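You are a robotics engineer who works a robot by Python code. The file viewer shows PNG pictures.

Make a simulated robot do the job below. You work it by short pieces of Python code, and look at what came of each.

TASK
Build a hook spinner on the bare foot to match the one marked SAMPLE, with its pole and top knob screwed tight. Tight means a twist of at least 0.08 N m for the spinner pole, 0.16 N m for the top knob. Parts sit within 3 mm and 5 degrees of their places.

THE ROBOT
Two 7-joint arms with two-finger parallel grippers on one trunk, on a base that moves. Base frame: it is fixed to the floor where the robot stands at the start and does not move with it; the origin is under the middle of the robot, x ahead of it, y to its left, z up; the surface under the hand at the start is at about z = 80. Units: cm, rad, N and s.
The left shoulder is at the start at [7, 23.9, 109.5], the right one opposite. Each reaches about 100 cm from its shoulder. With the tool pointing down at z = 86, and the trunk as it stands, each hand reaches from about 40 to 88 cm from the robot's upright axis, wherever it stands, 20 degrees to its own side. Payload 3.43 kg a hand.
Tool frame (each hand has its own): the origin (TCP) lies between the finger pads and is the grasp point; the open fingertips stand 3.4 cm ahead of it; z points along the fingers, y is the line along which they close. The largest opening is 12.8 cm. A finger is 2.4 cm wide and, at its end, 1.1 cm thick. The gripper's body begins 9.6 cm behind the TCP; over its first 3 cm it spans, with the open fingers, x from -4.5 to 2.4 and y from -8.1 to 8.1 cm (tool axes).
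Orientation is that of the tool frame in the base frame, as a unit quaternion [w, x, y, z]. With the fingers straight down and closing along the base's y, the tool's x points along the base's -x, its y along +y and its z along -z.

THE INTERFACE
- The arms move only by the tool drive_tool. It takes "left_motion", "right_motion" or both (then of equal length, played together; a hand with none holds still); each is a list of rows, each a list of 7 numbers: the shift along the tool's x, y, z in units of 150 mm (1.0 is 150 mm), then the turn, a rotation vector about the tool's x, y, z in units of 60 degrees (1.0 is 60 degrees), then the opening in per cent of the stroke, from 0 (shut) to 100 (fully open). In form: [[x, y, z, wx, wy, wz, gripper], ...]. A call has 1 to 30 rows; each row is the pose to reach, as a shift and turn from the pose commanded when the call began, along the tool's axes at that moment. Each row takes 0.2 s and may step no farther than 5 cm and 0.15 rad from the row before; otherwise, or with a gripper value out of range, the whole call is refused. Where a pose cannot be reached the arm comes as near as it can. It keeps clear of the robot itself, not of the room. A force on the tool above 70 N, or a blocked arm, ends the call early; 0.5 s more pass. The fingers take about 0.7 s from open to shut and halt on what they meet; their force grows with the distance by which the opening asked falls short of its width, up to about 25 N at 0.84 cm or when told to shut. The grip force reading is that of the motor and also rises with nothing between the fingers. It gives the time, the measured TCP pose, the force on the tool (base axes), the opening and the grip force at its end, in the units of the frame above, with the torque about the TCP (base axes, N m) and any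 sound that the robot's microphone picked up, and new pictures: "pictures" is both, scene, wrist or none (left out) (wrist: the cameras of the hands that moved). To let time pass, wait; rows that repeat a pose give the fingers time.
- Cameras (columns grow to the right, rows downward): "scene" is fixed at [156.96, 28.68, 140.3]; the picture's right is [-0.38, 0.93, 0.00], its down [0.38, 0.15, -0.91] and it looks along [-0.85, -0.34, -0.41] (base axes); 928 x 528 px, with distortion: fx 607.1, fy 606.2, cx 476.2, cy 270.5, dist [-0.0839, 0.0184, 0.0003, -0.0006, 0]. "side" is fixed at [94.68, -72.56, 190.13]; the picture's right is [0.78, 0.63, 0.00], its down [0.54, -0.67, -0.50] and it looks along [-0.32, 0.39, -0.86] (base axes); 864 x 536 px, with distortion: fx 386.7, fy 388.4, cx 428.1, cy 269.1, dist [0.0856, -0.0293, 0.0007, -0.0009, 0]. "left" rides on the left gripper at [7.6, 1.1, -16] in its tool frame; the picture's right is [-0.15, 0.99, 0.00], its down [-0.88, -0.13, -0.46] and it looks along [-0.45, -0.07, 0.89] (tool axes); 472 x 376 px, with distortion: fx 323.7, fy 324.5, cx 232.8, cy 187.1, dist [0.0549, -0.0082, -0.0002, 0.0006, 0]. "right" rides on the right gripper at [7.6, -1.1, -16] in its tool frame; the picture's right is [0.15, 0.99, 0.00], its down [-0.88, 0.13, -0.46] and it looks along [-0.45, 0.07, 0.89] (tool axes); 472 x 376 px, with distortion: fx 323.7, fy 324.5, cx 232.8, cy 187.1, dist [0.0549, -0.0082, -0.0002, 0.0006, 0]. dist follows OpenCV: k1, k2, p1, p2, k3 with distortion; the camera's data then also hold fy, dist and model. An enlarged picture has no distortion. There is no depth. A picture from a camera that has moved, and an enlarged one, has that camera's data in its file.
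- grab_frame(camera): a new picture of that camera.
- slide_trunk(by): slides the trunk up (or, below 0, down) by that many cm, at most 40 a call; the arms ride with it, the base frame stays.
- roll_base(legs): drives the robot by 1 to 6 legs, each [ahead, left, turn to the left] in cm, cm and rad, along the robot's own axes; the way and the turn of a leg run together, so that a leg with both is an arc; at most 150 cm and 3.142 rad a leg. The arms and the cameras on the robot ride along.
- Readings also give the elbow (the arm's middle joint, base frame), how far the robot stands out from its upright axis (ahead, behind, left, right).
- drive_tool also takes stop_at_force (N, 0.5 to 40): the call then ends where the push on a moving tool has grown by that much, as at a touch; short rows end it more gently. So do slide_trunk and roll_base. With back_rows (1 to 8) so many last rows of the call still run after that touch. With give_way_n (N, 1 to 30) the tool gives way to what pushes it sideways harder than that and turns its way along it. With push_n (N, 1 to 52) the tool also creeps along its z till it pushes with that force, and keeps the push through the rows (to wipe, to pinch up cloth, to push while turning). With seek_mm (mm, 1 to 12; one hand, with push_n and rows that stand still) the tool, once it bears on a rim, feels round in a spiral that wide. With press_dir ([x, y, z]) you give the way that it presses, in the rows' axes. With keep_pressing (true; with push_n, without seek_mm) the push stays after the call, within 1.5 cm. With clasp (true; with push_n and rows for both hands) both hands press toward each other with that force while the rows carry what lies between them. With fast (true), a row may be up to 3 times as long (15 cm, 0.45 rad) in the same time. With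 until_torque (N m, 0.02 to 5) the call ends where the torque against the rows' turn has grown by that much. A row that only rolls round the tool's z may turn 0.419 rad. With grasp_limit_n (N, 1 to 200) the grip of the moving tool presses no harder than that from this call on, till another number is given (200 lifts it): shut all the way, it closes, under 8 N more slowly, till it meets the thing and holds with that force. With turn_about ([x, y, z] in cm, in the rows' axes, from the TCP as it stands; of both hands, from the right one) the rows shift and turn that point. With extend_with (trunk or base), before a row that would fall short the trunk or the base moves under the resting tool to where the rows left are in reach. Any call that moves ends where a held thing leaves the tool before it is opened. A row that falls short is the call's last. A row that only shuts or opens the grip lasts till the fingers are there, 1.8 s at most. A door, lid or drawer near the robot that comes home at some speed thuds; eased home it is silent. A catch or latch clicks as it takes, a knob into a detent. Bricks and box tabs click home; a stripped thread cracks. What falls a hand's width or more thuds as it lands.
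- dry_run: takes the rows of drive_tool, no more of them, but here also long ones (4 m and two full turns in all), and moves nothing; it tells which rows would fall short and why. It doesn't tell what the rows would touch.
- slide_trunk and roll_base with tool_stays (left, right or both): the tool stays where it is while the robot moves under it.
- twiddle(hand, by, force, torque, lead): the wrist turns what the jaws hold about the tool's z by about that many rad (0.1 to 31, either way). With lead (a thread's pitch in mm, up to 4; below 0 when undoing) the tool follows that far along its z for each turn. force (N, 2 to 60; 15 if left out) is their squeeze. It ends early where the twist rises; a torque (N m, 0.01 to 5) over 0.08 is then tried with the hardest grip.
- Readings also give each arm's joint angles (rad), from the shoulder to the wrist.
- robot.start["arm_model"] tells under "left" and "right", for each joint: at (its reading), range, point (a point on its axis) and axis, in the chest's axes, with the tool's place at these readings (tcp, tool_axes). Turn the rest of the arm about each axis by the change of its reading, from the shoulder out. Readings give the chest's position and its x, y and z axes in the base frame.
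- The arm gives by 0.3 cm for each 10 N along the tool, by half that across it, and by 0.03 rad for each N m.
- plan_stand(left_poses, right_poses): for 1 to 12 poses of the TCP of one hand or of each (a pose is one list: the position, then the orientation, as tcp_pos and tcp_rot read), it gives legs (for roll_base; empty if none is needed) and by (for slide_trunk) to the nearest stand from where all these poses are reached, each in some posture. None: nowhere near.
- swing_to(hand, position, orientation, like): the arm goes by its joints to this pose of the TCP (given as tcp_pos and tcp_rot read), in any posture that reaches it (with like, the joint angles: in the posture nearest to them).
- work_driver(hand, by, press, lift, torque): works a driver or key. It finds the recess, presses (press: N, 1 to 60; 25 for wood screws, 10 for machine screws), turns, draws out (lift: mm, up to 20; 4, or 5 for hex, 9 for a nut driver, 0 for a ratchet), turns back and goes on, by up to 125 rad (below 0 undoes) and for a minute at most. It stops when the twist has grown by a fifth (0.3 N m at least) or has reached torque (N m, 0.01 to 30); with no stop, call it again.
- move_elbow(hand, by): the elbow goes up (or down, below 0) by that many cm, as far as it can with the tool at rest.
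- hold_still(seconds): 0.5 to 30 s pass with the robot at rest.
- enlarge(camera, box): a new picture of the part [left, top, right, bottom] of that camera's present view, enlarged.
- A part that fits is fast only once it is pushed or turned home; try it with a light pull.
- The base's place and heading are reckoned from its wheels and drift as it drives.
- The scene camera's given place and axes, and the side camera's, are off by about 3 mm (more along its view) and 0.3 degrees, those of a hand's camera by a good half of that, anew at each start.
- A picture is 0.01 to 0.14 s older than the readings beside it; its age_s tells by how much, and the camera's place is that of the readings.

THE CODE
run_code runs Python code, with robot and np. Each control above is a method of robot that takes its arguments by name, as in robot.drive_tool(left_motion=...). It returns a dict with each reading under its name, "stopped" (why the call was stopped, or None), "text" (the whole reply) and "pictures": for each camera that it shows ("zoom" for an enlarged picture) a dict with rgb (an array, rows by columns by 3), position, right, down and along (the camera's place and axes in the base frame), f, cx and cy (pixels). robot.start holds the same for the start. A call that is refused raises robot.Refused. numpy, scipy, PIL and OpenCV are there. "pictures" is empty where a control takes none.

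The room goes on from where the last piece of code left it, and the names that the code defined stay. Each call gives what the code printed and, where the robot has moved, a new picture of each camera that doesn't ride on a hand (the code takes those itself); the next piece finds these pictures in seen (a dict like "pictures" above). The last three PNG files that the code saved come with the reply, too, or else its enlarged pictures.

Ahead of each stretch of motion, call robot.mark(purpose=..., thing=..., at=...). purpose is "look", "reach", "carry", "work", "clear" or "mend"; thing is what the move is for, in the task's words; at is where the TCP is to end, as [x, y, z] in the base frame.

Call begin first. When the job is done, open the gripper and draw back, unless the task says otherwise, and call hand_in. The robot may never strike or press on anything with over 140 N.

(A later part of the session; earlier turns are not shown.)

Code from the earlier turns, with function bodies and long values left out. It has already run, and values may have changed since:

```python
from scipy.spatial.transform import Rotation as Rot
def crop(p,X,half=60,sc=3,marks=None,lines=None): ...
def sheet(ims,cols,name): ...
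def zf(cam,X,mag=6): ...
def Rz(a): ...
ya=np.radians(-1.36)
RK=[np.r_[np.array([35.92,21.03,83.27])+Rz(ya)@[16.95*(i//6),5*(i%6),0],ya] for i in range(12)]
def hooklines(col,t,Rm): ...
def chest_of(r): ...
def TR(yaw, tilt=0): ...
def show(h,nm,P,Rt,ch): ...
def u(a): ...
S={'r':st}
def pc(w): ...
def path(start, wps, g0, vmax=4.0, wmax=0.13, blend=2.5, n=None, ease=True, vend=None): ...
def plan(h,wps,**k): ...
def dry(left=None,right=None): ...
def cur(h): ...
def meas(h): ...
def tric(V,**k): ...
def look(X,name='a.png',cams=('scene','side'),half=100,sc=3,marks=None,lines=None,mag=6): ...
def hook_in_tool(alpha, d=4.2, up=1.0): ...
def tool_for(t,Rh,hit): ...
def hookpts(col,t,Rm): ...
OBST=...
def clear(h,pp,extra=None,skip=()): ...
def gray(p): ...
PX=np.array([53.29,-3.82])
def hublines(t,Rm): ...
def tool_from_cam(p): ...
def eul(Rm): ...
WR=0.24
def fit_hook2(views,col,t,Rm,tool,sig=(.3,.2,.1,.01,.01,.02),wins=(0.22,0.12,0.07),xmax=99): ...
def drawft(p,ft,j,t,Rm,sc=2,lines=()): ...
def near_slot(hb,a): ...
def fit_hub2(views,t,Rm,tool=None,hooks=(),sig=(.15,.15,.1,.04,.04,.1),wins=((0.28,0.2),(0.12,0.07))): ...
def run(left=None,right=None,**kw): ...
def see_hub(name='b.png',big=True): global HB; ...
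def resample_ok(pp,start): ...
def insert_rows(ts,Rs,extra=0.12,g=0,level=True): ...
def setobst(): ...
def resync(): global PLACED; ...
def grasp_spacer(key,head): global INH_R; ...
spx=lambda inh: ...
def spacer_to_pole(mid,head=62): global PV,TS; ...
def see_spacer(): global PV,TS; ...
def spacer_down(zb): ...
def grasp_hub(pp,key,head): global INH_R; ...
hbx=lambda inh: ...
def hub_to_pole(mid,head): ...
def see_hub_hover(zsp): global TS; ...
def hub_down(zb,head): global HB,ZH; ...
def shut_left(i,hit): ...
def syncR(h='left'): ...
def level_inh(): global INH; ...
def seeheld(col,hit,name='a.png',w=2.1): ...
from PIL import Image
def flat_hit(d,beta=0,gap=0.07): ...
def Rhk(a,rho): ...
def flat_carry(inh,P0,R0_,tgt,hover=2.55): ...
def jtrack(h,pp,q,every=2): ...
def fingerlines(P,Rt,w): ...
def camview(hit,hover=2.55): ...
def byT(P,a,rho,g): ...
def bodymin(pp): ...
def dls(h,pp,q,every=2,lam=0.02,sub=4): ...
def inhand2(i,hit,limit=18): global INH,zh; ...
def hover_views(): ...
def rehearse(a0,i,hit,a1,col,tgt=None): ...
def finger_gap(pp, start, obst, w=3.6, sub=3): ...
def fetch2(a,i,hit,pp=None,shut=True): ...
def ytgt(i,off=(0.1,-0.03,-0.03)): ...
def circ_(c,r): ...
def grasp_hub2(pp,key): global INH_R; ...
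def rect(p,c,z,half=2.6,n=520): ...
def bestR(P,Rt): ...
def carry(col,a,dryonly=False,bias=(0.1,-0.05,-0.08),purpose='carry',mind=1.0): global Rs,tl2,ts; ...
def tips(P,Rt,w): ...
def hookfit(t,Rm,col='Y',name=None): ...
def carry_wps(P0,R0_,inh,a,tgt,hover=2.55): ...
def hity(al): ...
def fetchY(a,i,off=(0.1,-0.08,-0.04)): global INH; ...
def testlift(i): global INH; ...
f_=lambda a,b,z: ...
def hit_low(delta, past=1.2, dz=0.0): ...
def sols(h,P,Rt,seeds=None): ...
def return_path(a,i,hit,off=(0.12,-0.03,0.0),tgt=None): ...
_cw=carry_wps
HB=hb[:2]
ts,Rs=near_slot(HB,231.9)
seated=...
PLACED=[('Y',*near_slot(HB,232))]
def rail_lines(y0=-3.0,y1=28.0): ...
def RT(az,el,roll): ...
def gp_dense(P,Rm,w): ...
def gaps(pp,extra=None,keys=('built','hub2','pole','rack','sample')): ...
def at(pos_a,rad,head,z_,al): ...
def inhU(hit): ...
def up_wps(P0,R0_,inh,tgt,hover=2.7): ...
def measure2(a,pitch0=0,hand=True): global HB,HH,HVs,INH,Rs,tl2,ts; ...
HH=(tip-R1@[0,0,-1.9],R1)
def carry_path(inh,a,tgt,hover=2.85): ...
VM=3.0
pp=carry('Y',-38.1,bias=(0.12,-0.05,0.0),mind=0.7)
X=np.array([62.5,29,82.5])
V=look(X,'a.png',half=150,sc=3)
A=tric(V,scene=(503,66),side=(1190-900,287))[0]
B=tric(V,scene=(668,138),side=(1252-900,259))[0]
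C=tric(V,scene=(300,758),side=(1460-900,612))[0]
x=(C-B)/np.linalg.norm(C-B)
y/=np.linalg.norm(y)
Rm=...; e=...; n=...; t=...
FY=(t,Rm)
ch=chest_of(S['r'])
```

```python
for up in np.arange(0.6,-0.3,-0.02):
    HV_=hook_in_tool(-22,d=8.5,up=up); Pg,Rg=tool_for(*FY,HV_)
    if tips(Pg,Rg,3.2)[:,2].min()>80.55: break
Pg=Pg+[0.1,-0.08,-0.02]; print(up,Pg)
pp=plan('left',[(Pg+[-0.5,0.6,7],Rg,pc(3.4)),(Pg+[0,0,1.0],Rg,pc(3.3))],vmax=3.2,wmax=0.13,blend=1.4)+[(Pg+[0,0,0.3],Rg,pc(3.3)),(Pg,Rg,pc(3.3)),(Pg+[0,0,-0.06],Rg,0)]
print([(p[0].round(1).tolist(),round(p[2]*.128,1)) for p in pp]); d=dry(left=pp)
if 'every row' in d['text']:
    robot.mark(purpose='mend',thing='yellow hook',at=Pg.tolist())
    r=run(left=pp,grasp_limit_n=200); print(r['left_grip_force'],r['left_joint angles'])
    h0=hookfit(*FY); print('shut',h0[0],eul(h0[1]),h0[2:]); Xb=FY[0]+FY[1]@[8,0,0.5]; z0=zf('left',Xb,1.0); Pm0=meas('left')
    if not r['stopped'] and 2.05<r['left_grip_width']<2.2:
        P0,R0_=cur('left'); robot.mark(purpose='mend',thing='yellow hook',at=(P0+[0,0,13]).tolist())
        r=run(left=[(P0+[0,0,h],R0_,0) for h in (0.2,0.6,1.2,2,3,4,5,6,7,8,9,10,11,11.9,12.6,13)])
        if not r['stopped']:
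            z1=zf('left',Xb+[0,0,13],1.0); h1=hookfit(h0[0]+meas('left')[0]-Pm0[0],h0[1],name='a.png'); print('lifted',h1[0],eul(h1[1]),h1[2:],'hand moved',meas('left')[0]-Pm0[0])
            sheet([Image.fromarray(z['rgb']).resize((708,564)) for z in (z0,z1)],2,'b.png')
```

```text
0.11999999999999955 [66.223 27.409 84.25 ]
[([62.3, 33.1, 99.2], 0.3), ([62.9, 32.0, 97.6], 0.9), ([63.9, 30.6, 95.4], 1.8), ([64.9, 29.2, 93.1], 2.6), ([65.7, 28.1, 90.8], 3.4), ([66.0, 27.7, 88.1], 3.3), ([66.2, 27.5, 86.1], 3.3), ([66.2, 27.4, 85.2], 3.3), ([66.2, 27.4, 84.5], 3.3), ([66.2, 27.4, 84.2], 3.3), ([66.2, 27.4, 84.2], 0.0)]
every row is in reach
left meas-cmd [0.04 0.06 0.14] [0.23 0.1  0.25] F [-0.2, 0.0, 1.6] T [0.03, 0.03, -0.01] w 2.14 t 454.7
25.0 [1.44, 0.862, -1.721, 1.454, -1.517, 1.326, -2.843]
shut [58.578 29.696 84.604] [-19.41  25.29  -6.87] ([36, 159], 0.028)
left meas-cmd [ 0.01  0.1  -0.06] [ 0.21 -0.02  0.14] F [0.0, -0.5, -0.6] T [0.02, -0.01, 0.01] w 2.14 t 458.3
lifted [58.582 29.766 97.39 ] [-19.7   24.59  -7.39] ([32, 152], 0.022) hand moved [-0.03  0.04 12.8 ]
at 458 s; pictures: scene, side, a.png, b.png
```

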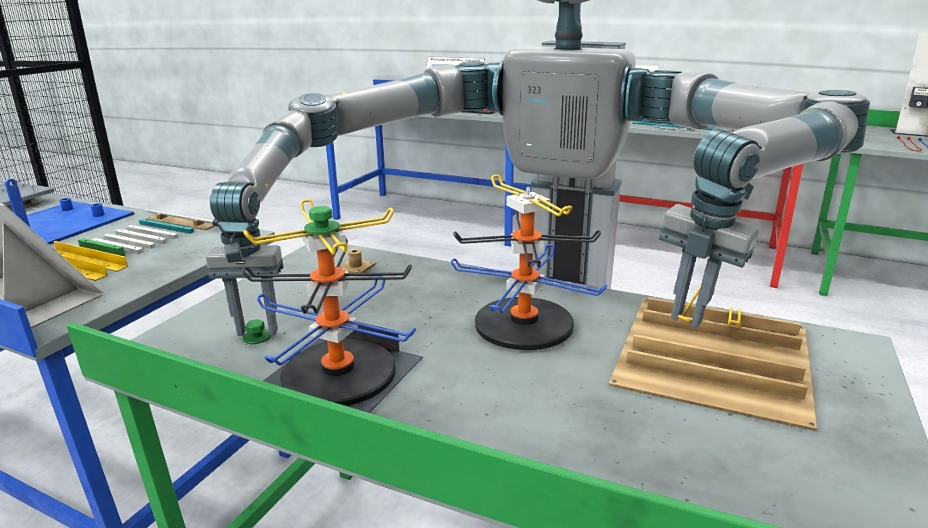

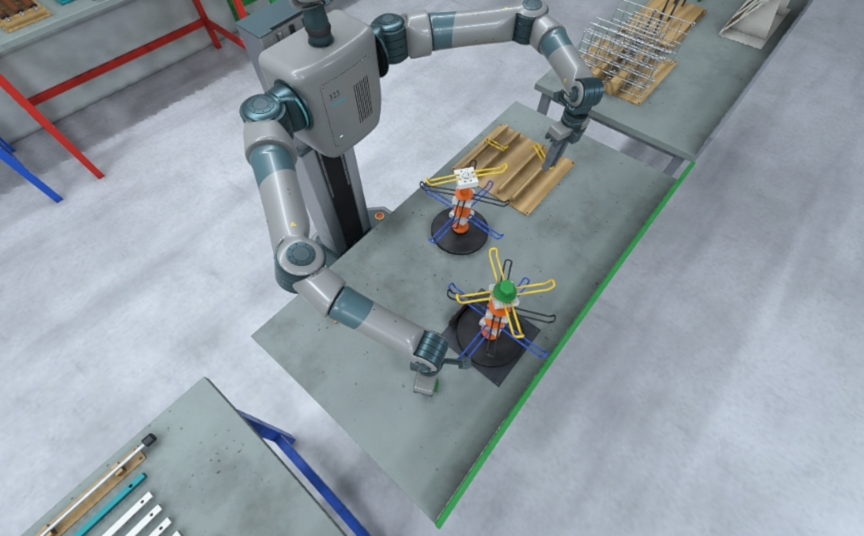

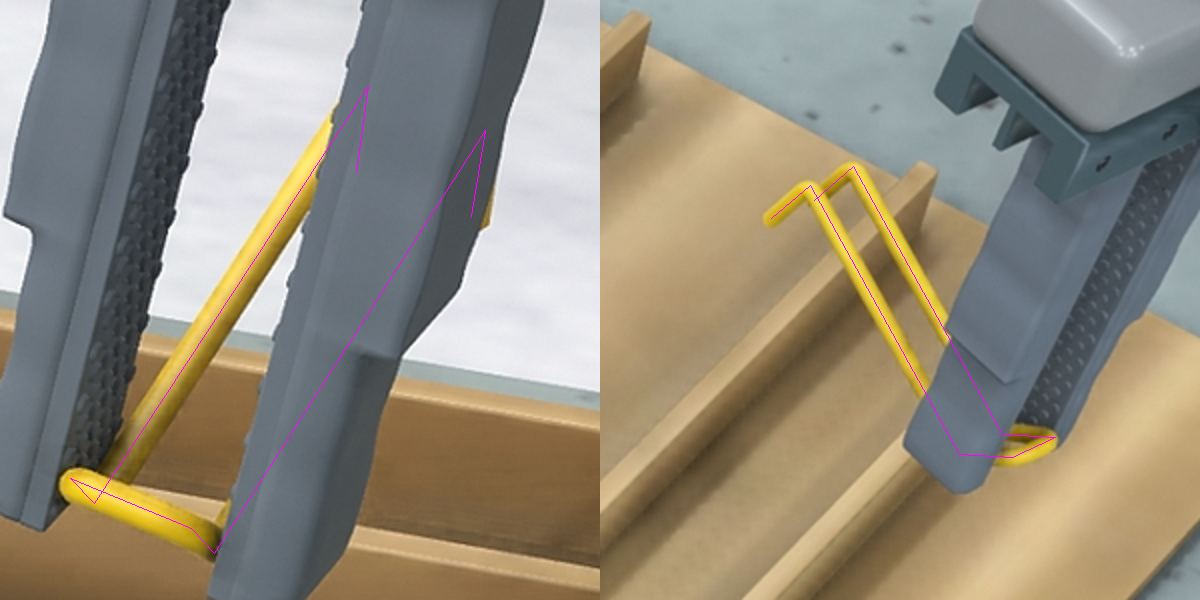

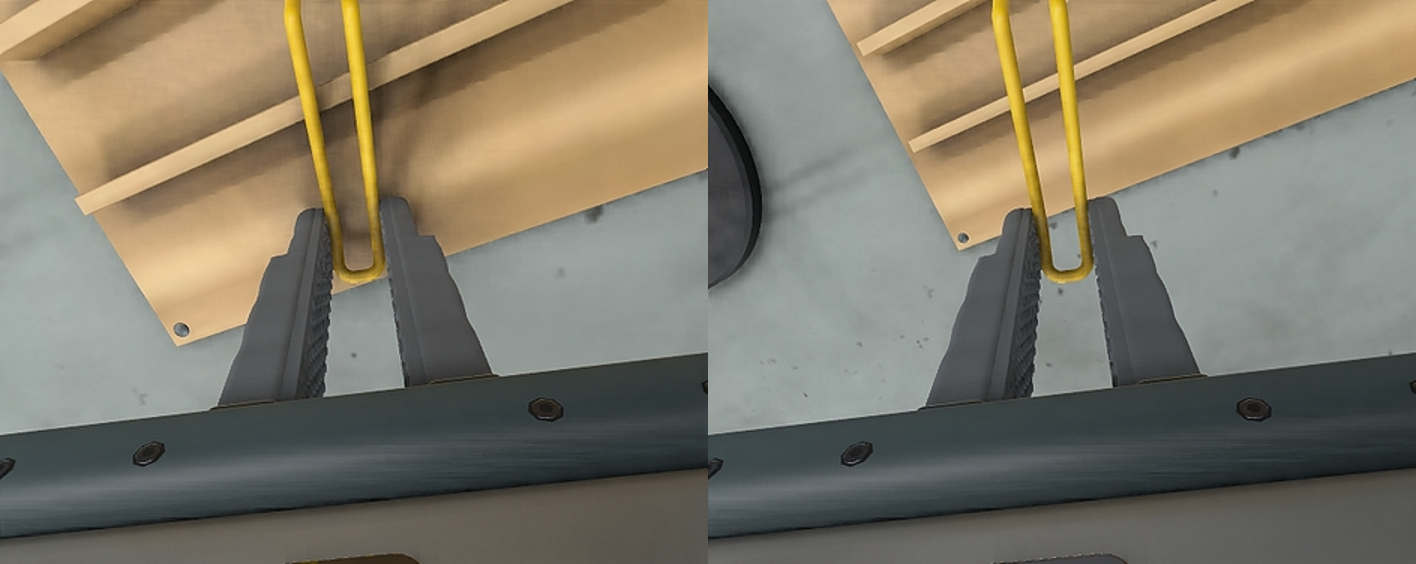

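```python
Pm,Rm_=meas('left'); INH=(Rm_.T@(h1[0]-Pm)*[1,0,1],HV_[1]); print(INH[0],HV_[0],eul(HV_[1].T@Rm_.T@h1[1]))
resync(); t,Rk=near_slot(HB,-38.1); t=t+[0.12,-0.05,0.0]; zc=t[2]+6.2
def at2(pos_a,rad,head,z_): return (*tool_for(np.r_[PX+rad*u(pos_a),z_],Rz(np.radians(head)),INH),0)
W=[at2(84,19,-22,zc-0.5),at2(15,4.0,-32,zc),(*tool_for(t+Rk@[0.5,0,4.6],Rk,INH),0),(*tool_for(t+Rk@[0,0,2.8],Rk,INH),0)]
pp=plan('left',W,vmax=2.3,wmax=0.1,blend=1.6); print(len(pp),resample_ok(pp,cur('left'))); gaps(pp,hookpts('Y',*INH),keys=('built','hub2','pole','sample')); d=dry(left=pp)
if 'every row' in d['text'] and len(pp)<=30:
    robot.mark(purpose='mend',thing='yellow hook',at=pp[-1][0].tolist())
    r=run(left=pp); print(r['left_joint angles'])
    if not r['stopped']: measure2(-38.1)
```

```text
[7.977 0.    0.121] [7.881 0.    0.096] [-0.95  0.06 -0.54]
24 (np.float64(2.2510095733017144), 0.043983092253898244)
built [15.9, 14.7, 13.4, 12.3, 11.6, 11.2, 11.3, 9.8, 8.7, 7.3, 6.2, 5.3, 4.4, 3.8, 3.9, 4.1, 3.9, 4.2, 4.2, 4.2, 3.9, 3.1, 2.3, 2.0]
hub2 [23.4, 22.3, 21.0, 19.9, 18.9, 18.2, 17.7, 17.4, 16.7, 15.6, 14.7, 13.8, 12.5, 10.7, 8.9, 7.4, 6.2, 5.3, 4.7, 4.4, 3.9, 2.9, 1.7, 1.2]
pole [26.9, 25.8, 24.4, 23.1, 21.9, 20.9, 20.0, 19.4, 18.9, 18.6, 17.4, 16.1, 14.5, 12.9, 11.5, 9.9, 8.1, 6.3, 5.0, 4.0, 3.3, 2.6, 2.4, 2.3]
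every row is in reach
left meas-cmd [ 0.05  0.1  -0.05] [ 0.18  0.01 -0.05] F [0.0, -0.6, -0.1] T [-0.02, 0.01, -0.01] w 2.14 t 464.1
[1.848, 0.415, -1.531, 1.909, -1.576, 1.375, -2.281]
fixed: tip in slot [0.106 0.214 0.957] [-1.02 -0.15 -0.23] [130, 40] 0.013 inh [8.028 0.067 0.258]
at 464 s; pictures: scene, side, a.png
```

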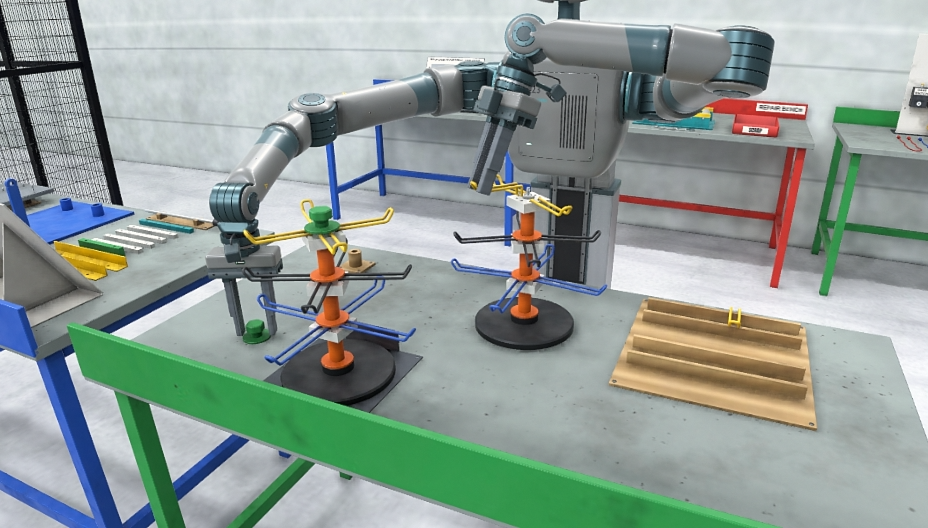

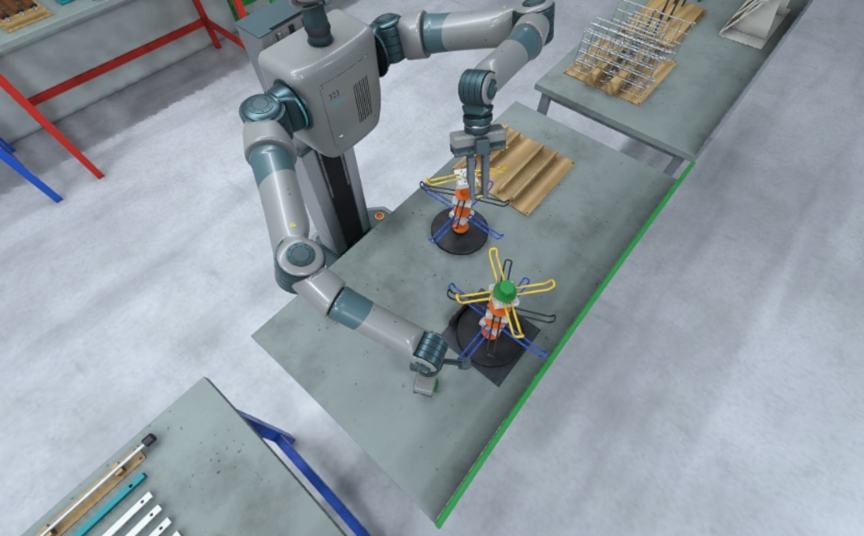

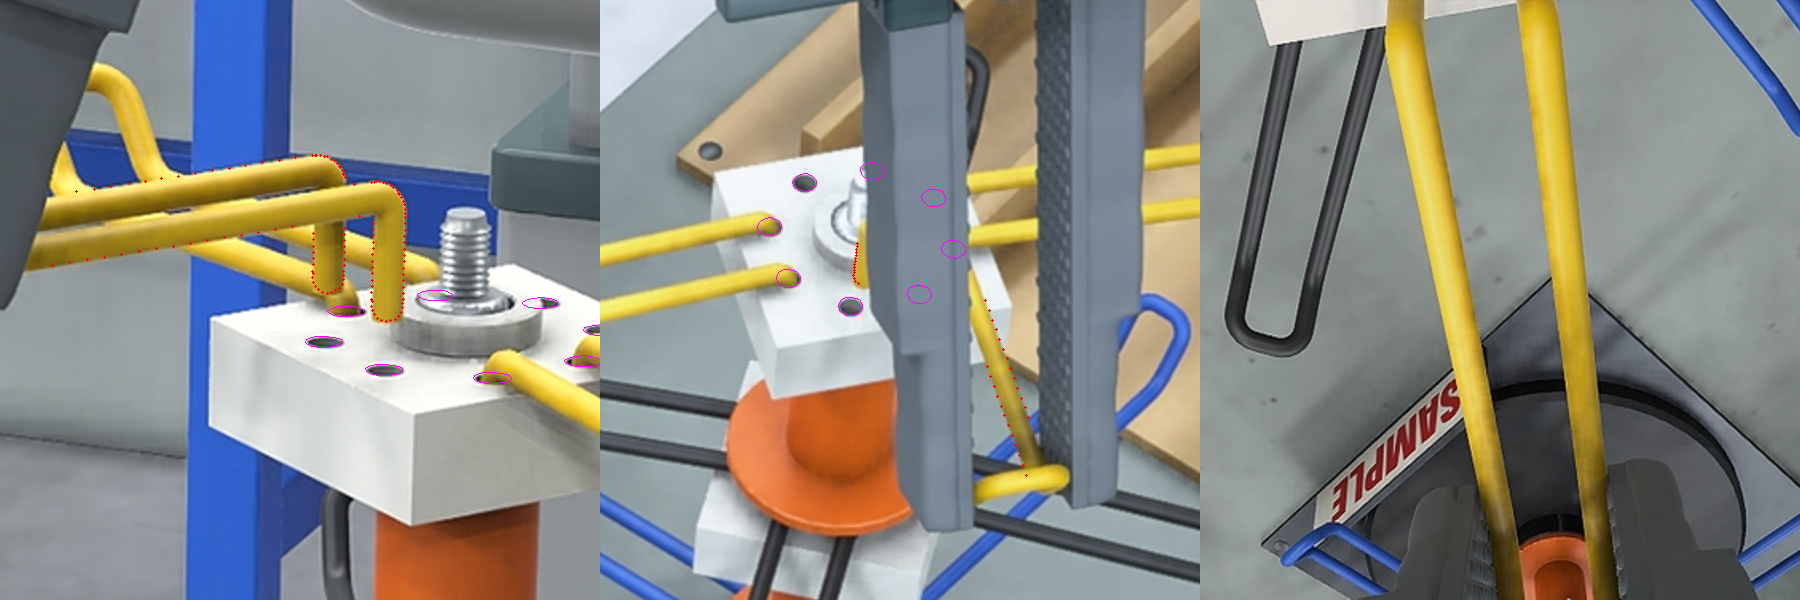

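```python
HHf=HH; zh=HVs[2]; tl=tool_from_cam(zh)
t,Rm=tl[0]+tl[1]@INH[0],tl[1]@INH[1]
t,Rm,n0,e0,ft=fit_hook2([zh],'Y',t,Rm,tl,sig=(.1,.15,.03,.01,.005,.02),xmax=7); print('hook in hand cam',tl[1].T@(t-tl[0]),eul(Rs.T@Rm),n0,e0)
h2=fit_hub2([zh],*HB,tool=tl,hooks=[('Y',t,Rm)]+PLACED,sig=(.3,.3,.03,.002,.002,.006),wins=((0.4,0.25),(0.12,0.07))); print(h2[0]-HB[0],h2[2:4])
t2,R2=near_slot(h2[:2],-38.1); print('hand camera alone',(R2.T@(t+Rm@[0,0,-1.9]-t2)+[0,0,WR]).round(3),eul(R2.T@Rm))
im=drawft(zh,ft,0,t,Rm,2,lines=hublines(*h2[:2])).crop((0,0,944,300))
c1=crop(HVs[1],ts+[0,0,0.6],60,6,lines=hooklines('Y',*HHf)+hublines(*HB)[:8])[0]
sheet([im,c1],2,'a.png')
```

```text
hook in hand cam [7.975 0.094 0.259] [-0.8  -0.22  0.1 ] [158] 0.006
[-0.153 -0.093 -0.   ] (7, 0.002)
hand camera alone [0.17  0.165 0.763] [-0.85 -0.22  0.1 ]
at 464 s; pictures: a.png
```

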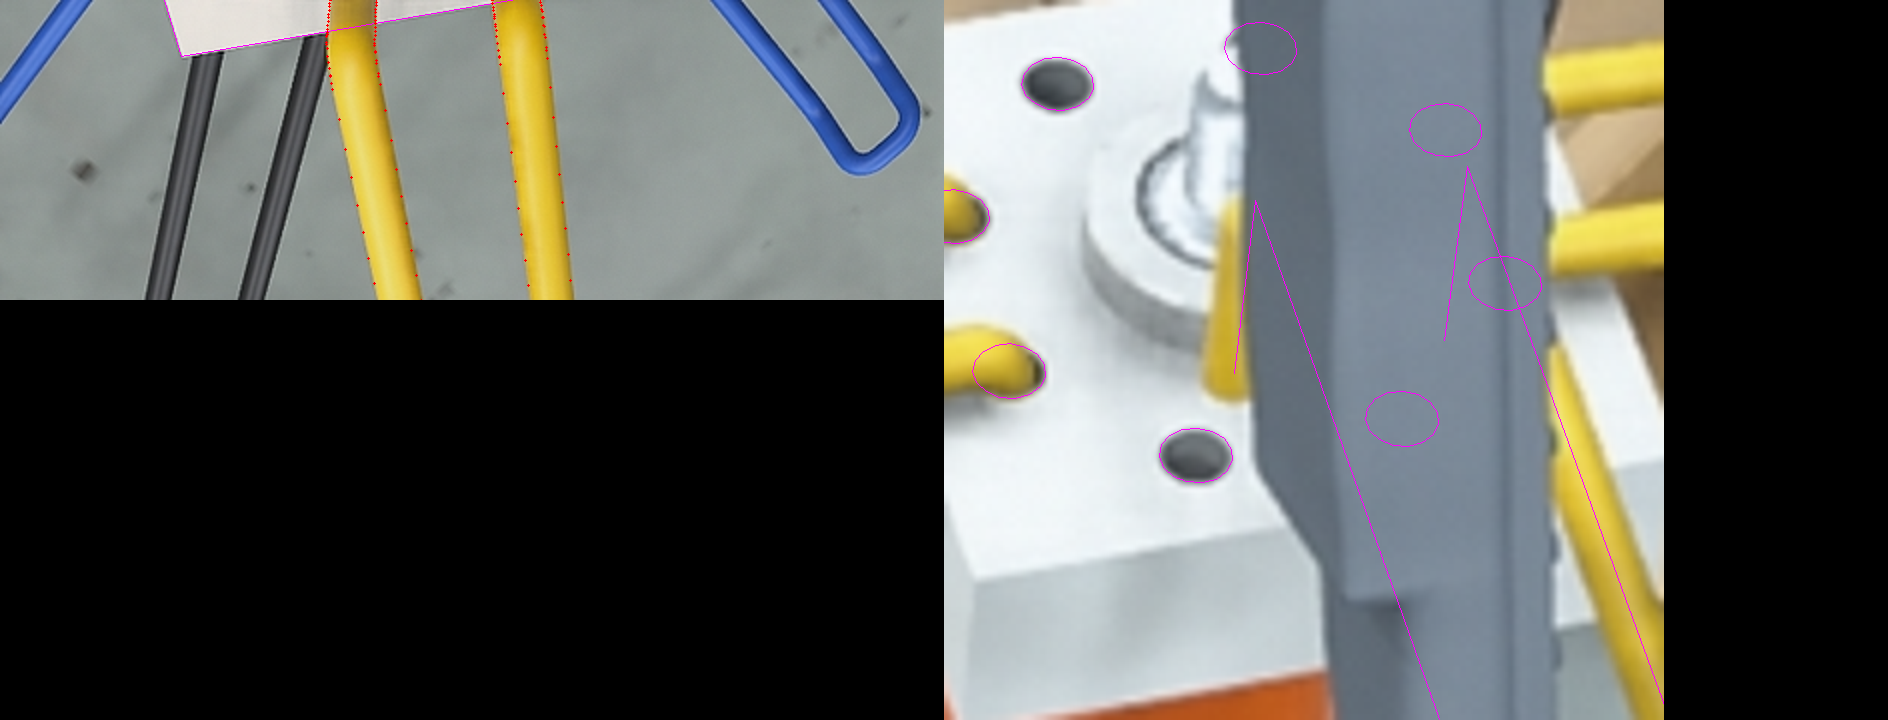

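```python
tip=HHf[0]+HHf[1]@[0,0,-1.9]+Rs@[0.015,-0.012,0]; R1=Rs@Rot.from_euler('ZYX',[-0.9,-0.2,-0.1],degrees=True).as_matrix(); HH=(tip-R1@[0,0,-1.9],R1)
pp=insert_rows(ts,Rs); d=dry(left=pp)
if 'every row' in d['text']:
    robot.mark(purpose='carry',thing='yellow hook',at=pp[-1][0].tolist())
    r=run(left=pp,stop_at_force=3.5); print(r['left_joint angles'])
    seated(-38.1)
```

```text
every row is in reach
left meas-cmd [ 0.03 -0.03 -0.07] [0.17 0.01 0.05] F [0.0, -0.7, 1.8] T [0.12, 0.08, -0.04] w 2.14 t 466.2
[1.826, 0.415, -1.571, 1.936, -1.621, 1.344, -2.238]
hub [ 53.276  -3.775 105.133] [52.16 -0.06  0.3 ] (188, 0.008) hook origin in slot [ 0.   -0.03  0.  ] [ 0.15 -0.46 -0.31] [58, 25] 0.005
at 466 s; pictures: scene, side, a.png
```

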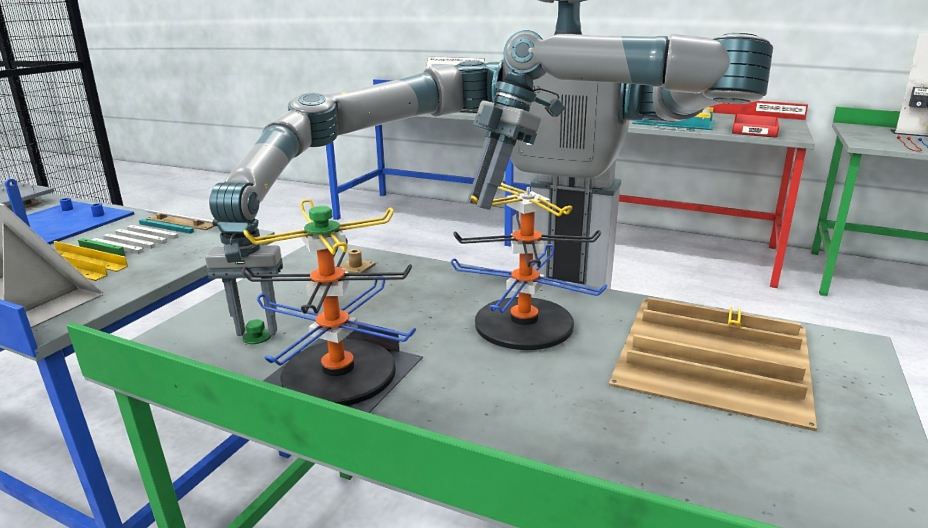

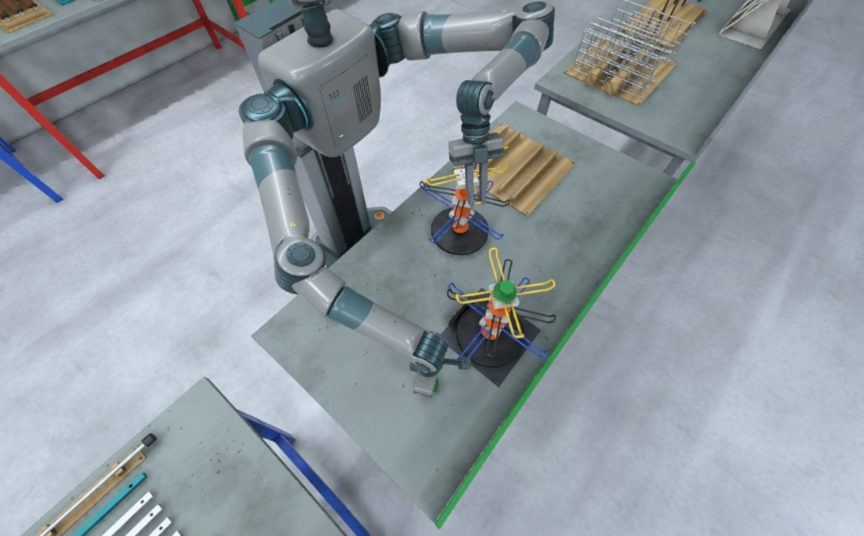

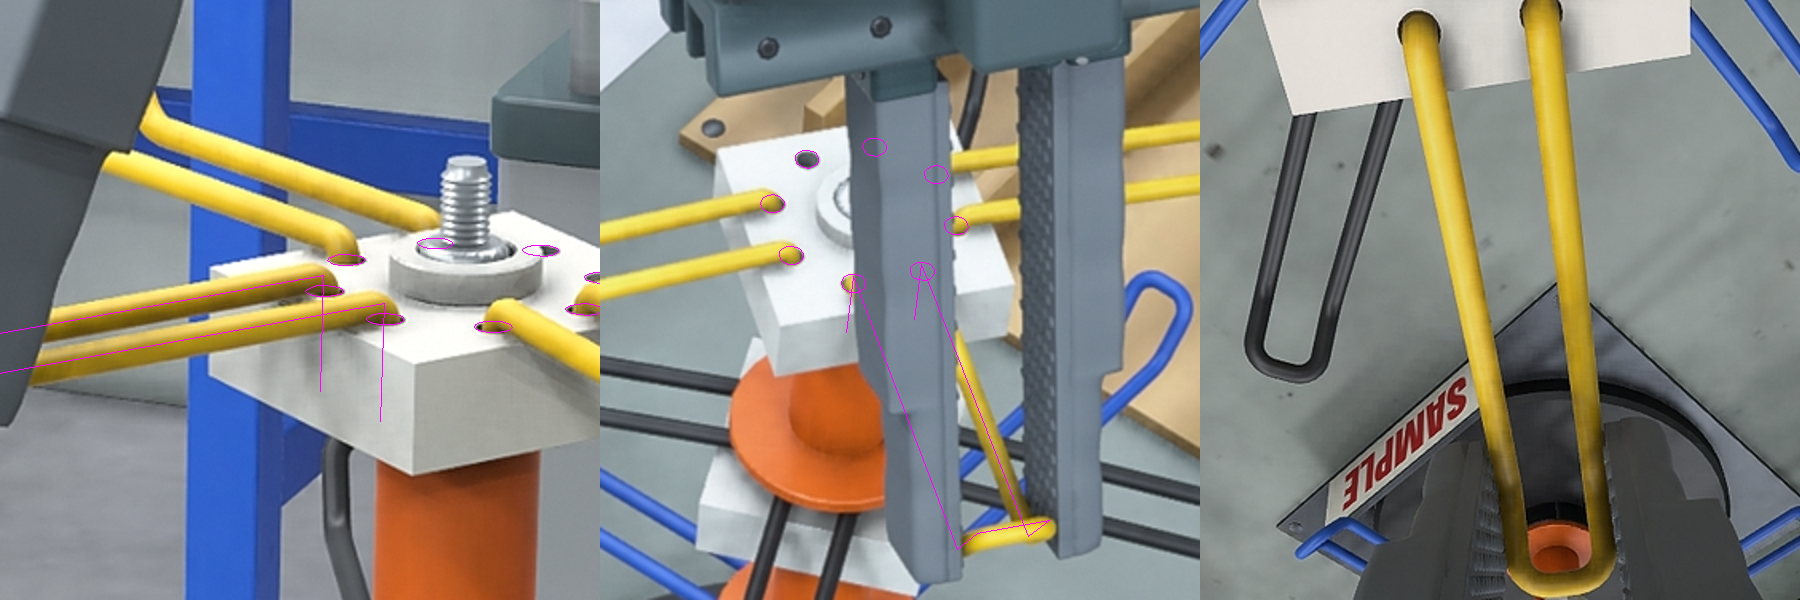

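```python
PLACED.append(('Y',*near_slot(HB,-38))); resync(); setobst()
HITY=hity(13); Pg,Rg=tool_for(RK[3][:3]+[0.15,-0.06,-0.02],Rz(ya),HITY); P0,R0_=cur('left'); g=pc(3.6)
W=[(P0+[0,0,4.8],R0_,g),(np.array([56.,9,115.5]),TR(-20,6),g),(Pg+[0.5,-1.5,8.0],Rg,g),(Pg+[0,0,0.35],Rg,pc(3.5))]
pp=path((P0,R0_),W,g,vmax=4.2,wmax=0.14,blend=1.6)+[(Pg,Rg,pc(3.5)),(Pg,Rg,0)]
fg=finger_gap(pp,cur('left'),OBST['built']); print(len(pp),resample_ok(pp,(P0,R0_)),fg,[round(p[2]*.128,2) for p in pp[:4]]); gaps(pp,keys=('built','hub2','pole','sample'))
tk,Rk=near_slot(HB,142); show('left','slot',*tool_for(tk,Rk,HITY),ch); d=dry(left=pp)
if 'every row' in d['text'] and min(fg)>0.5 and len(pp)<=30:
    robot.mark(purpose='clear',thing='yellow hook',at=P0.tolist())
    r=run(left=[(P0,R0_,g)])
    robot.mark(purpose='reach',thing='yellow hook',at=Pg.tolist())
    r=run(left=pp,grasp_limit_n=200); print(r['left_joint angles'],r['left_grip_force'])
    if not r['stopped']:
        inhand2(3,HITY); a0=INH[0].copy(); P0,R0_=cur('left')
        robot.mark(purpose='carry',thing='yellow hook',at=(P0+[0,0,13]).tolist())
        r=run(left=[(P0+[0,0,h],R0_,0) for h in (0.2,0.6,1.2,2,3,4,5,6,7,8,9,10,11,11.9,12.6,13)])
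        if not r['stopped']: inhU(HITY).save('c.png')
    see_hub()
```

```text
20 (np.float64(4.135665616382964), 0.08753601308259006) [0.6, 1.0, 2.9, 4.2, 3.0, 2.9, 3.8, 4.4, 6.6, 7.2, 8.1, 9.0, 9.0, 9.0, 9.0, 9.0, 9.0, 9.0, 9.0, 9.0] [3.6, 3.6, 3.6, 3.6]
built [0.9, 2.6, 4.4, 4.6, 3.3, 3.6, 4.4, 6.0, 7.7, 8.0, 10.0, 12.4, 14.2, 15.5, 17.5, 17.8, 17.3, 17.2, 17.1, 17.1]
hub2 [6.5, 7.3, 5.9, 4.8, 5.1, 6.3, 8.2, 9.7, 12.3, 14.8, 15.7, 17.6, 20.1, 23.1, 26.0, 27.3, 28.1, 28.5, 28.5, 28.5]
pole [8.6, 9.3, 7.2, 4.7, 5.1, 7.9, 10.8, 13.4, 16.0, 17.0, 18.8, 21.2, 24.1, 27.2, 30.1, 31.4, 32.0, 32.2, 32.2, 32.2]
slot [ 1.73  0.67 -1.31  2.4  -1.42  1.62  1.09] err 0.0 marg 0.12 j4 [ 44.  39. 127.]
every row is in reach
left meas-cmd [-0.1   0.05 -0.19] [0.31 0.08 0.06] F [0.0, 0.7, 0.8] T [0.0, 0.02, 0.02] w 3.65 t 467.0
left meas-cmd [-0.14  0.08  0.05] [ 0.29 -0.02 -0.17] F [0.0, 0.3, 0.5] T [-0.01, 0.01, 0.0] w 2.13 t 472.6
[1.538, 1.279, -1.855, 2.002, -1.574, 1.463, -2.452] 24.5
in hand [ 8.006 -0.103  4.769] nominal [7.901 0.    4.995] [0.56 0.02 0.06] [179] 0.025
left meas-cmd [ 0.09  0.04 -0.02] [ 0.28 -0.15 -0.17] F [-0.7, -0.1, -0.1] T [-0.02, -0.02, -0.01] w 2.13 t 476.3
in hand [ 8.037 -0.095  5.037] nominal [7.901 0.    4.995] [ 0.43 -0.84  0.18] [182] 0.007
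hub [ 53.238  -3.771 105.188] [52.1  -0.09  2.93] tilt 2.93 (245, 0.008)
at 476 s; pictures: scene, side, c.png, b.png
```

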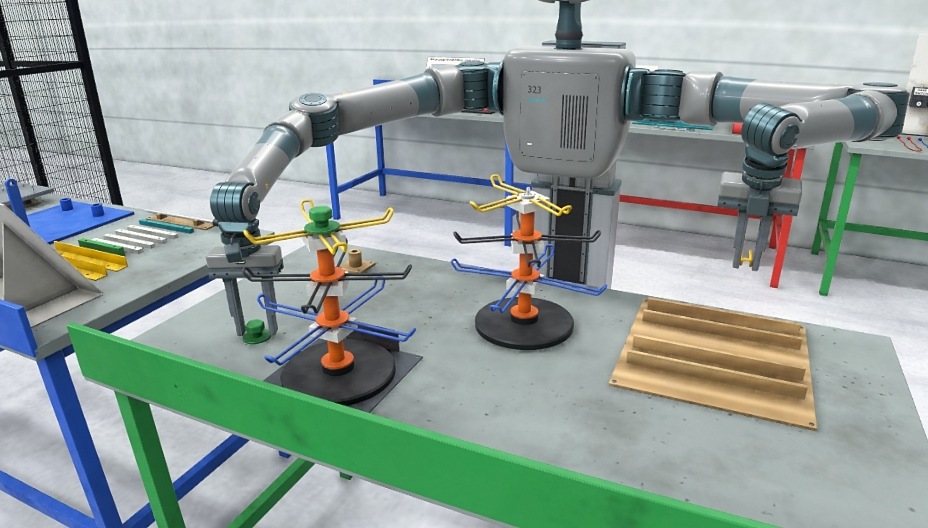

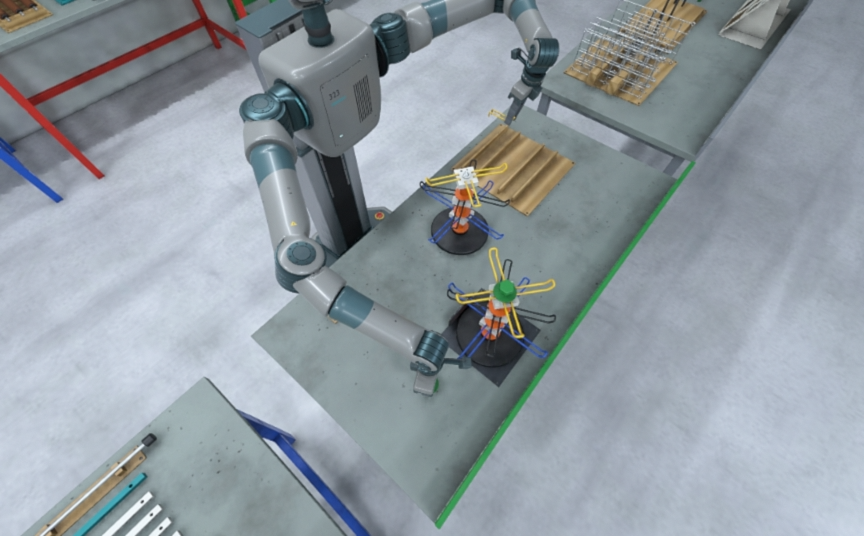

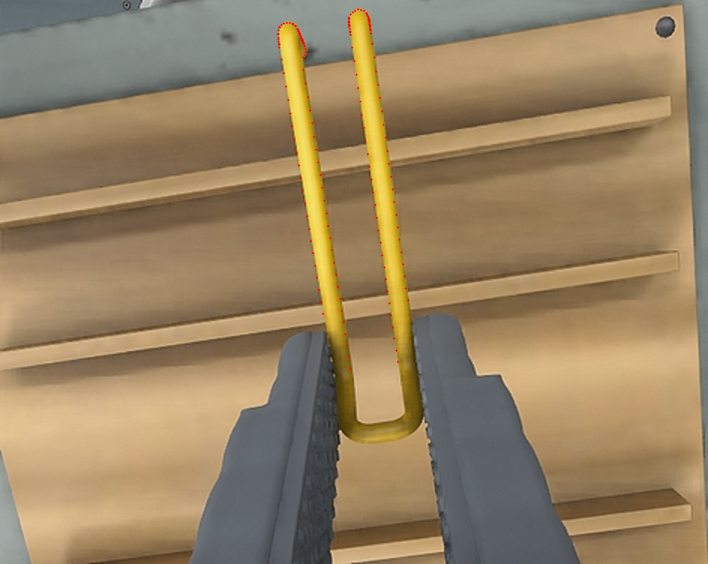

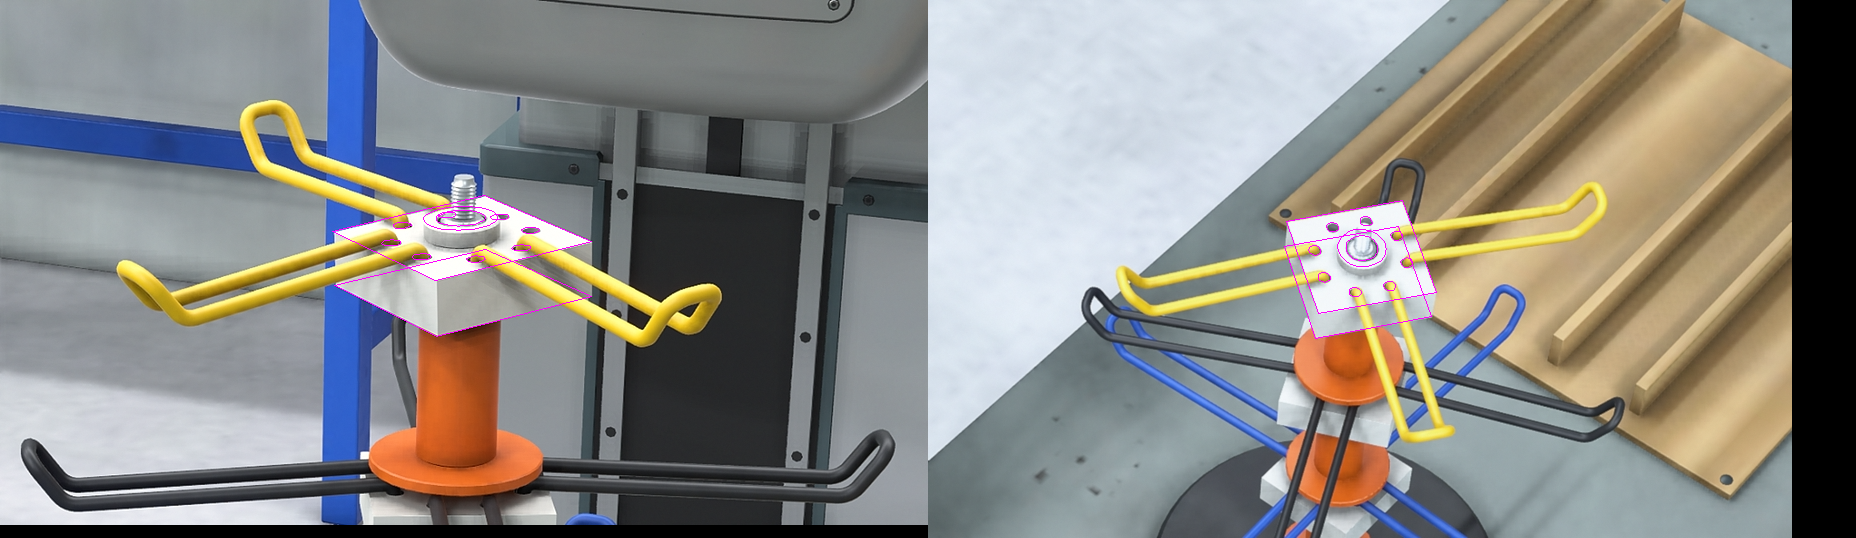

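```python
INH=(np.array([8.02,-0.1,4.98]),HITY[1]@Rot.from_euler('ZY',[0.45,-0.6],degrees=True).as_matrix())
resync(); t,Rk=near_slot(HB,142.1); t=t+[0.1,-0.05,0.0]; zc=t[2]+5.6
W=[at2(108,17,88,zc-1.5),(*tool_for(t+Rk@[1.0,0,4.8],Rz(np.radians(-6))@Rk,INH),0),(*tool_for(t+Rk@[0,0,2.85],Rk,INH),0)]
pp=plan('left',W,vmax=2.3,wmax=0.11,blend=1.4); print(len(pp),resample_ok(pp,cur('left'))); gaps(pp,hookpts('Y',*INH),keys=('built','hub2','pole','sample')); d=dry(left=pp)
if 'every row' in d['text'] and len(pp)<=30:
    robot.mark(purpose='carry',thing='yellow hook',at=pp[-1][0].tolist())
    r=run(left=pp); print(r['left_joint angles'])
    if not r['stopped']:
        measure2(142.1); HHf=HH; zh=HVs[2]; tl=tool_from_cam(zh)
        t,Rm=tl[0]+tl[1]@INH[0],tl[1]@INH[1]
        t,Rm,n0,e0,ft=fit_hook2([zh],'Y',t,Rm,tl,sig=(.15,.15,.03,.01,.005,.02),xmax=7)
        h2=fit_hub2([zh],*HB,tool=tl,hooks=[('Y',t,Rm)]+PLACED,sig=(.3,.3,.03,.002,.002,.006),wins=((0.4,0.25),(0.12,0.07)))
        t2,R2=near_slot(h2[:2],142.1); print('hand camera alone',(R2.T@(t+Rm@[0,0,-1.9]-t2)+[0,0,WR]).round(3),eul(R2.T@Rm),n0,e0,h2[2:4])
        drawft(zh,ft,0,t,Rm,2,lines=hublines(*h2[:2])).crop((0,0,944,400)).save('b.png')
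```

```text
25 (np.float64(2.2829443452395175), 0.10918512075095463)
built [20.7, 20.7, 20.6, 20.4, 20.2, 18.8, 16.8, 15.0, 13.2, 11.7, 10.4, 9.5, 9.0, 8.9, 9.1, 9.1, 9.1, 8.4, 7.1, 5.9, 4.9, 4.1, 3.3, 2.3, 1.9]
hub2 [28.1, 27.7, 27.2, 26.4, 25.8, 25.3, 25.0, 24.7, 22.8, 20.9, 19.1, 17.4, 15.8, 14.3, 13.0, 11.2, 9.3, 7.5, 5.9, 4.6, 3.7, 3.3, 2.9, 1.9, 1.4]
pole [32.2, 31.8, 31.1, 30.2, 29.4, 28.8, 28.4, 28.1, 26.7, 24.8, 23.1, 21.4, 19.8, 18.3, 16.8, 15.0, 12.9, 11.0, 9.1, 7.3, 5.7, 4.2, 3.0, 2.3, 2.1]
every row is in reach
left meas-cmd [ 0.01  0.06 -0.13] [ 0.33 -0.12 -0.2 ] F [-0.3, -0.3, -0.8] T [-0.01, 0.01, -0.01] w 2.13 t 482.5
[2.183, 0.667, -1.758, 2.342, -1.243, 1.293, 0.948]
fixed: tip in slot [-0.126 -0.056  0.948] [ 0.01  0.07 -0.32] [155, 213] 0.015 inh [ 8.033 -0.083  5.09 ]
hand camera alone [-0.098 -0.067  1.02 ] [-0.02 -0.04 -0.67] [168] 0.006 (44, 0.003)
at 483 s; pictures: scene, side, a.png, b.png
```

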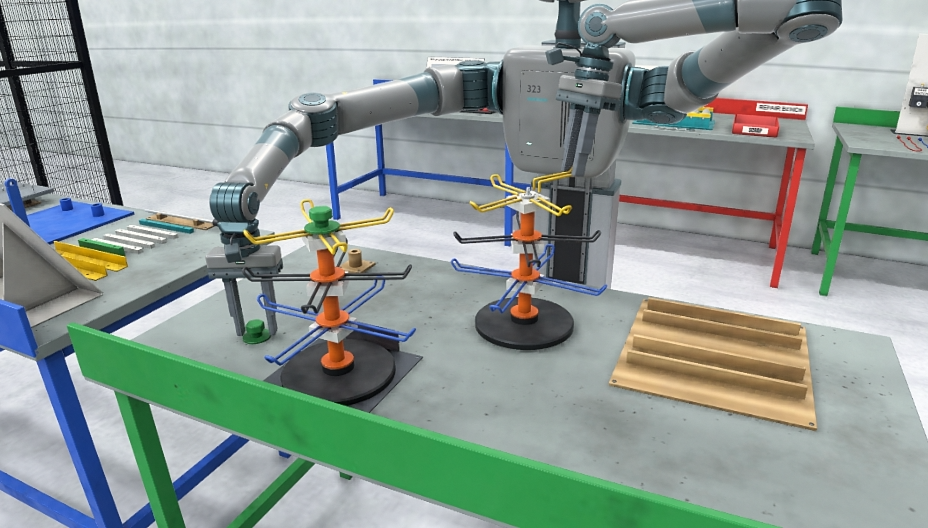

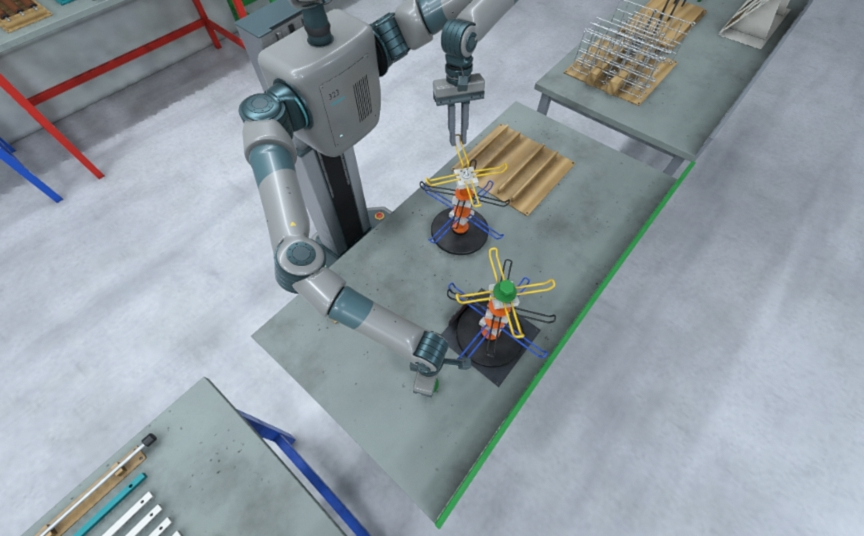

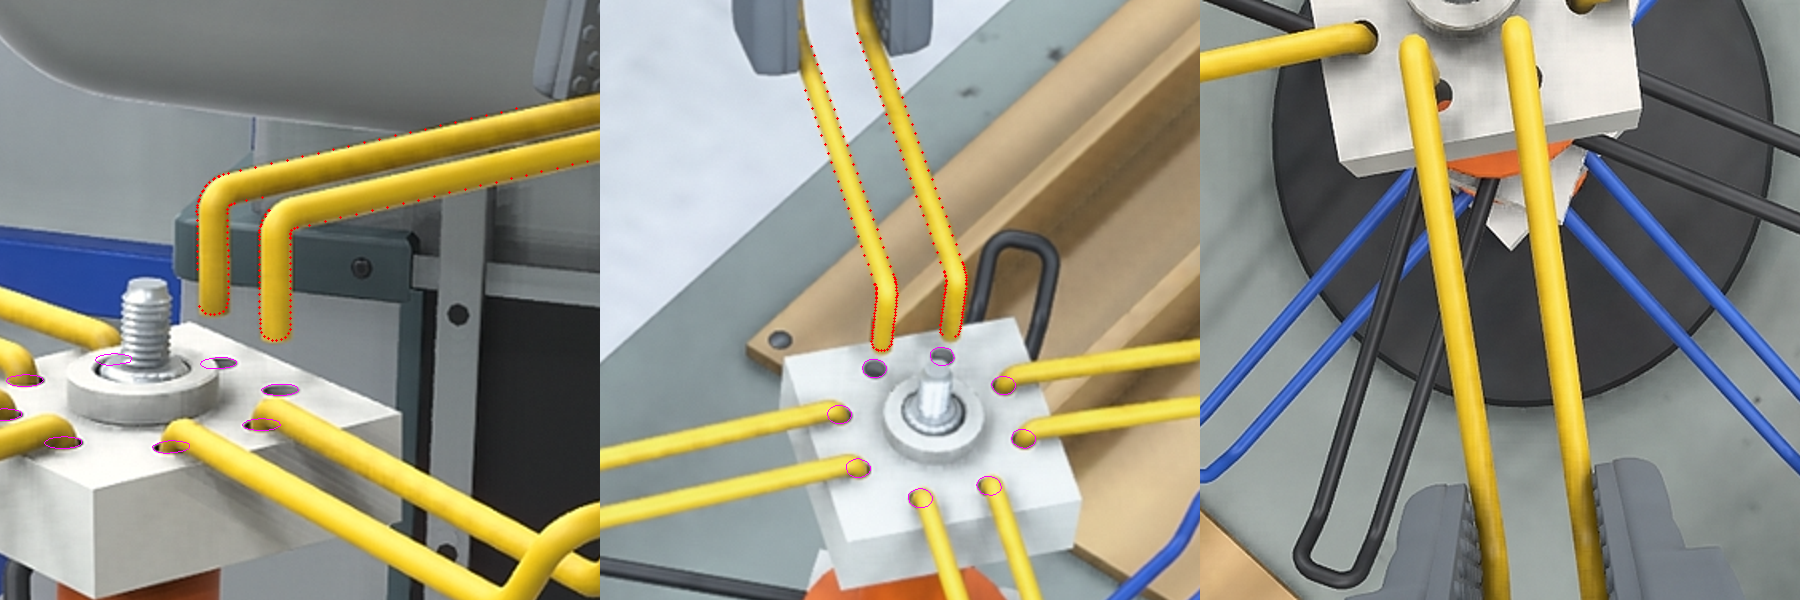

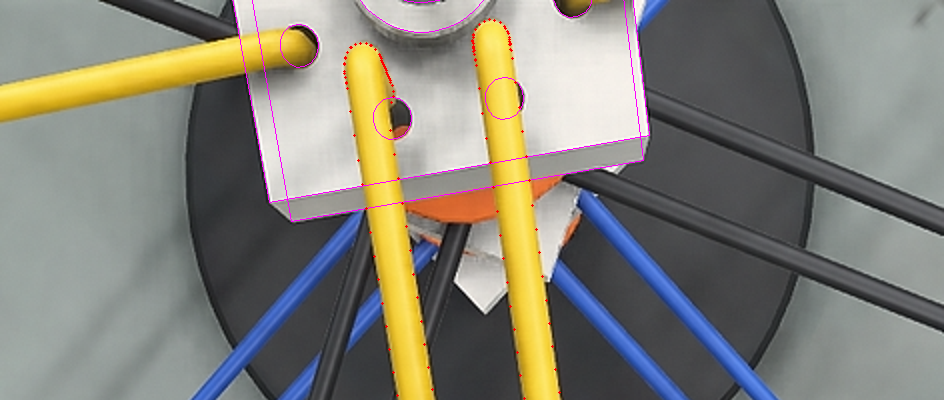

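```python
HH=(HHf[0]+Rs@[0.01,-0.005,0.02],HHf[1])
pp=insert_rows(ts,Rs); d=dry(left=pp)
if 'every row' in d['text']:
    robot.mark(purpose='carry',thing='yellow hook',at=pp[-1][0].tolist())
    r=run(left=pp,stop_at_force=3.5); print(r['left_joint angles'])
    seated(142.1)
```

```text
every row is in reach
left meas-cmd [ 0.02  0.03 -0.09] [ 0.05 -0.35 -0.13] F [-0.7, 1.2, 1.9] T [-0.14, -0.18, 0.02] w 2.13 t 484.9
[2.138, 0.696, -1.799, 2.424, -1.382, 1.22, 1.021]
hub [ 53.322  -3.825 105.131] [51.92 -0.07 -0.18] (229, 0.01) hook origin in slot [0.04 0.03 0.05] [0.09 0.5  0.26] [59, 109] 0.006
at 485 s; pictures: scene, side, a.png
```

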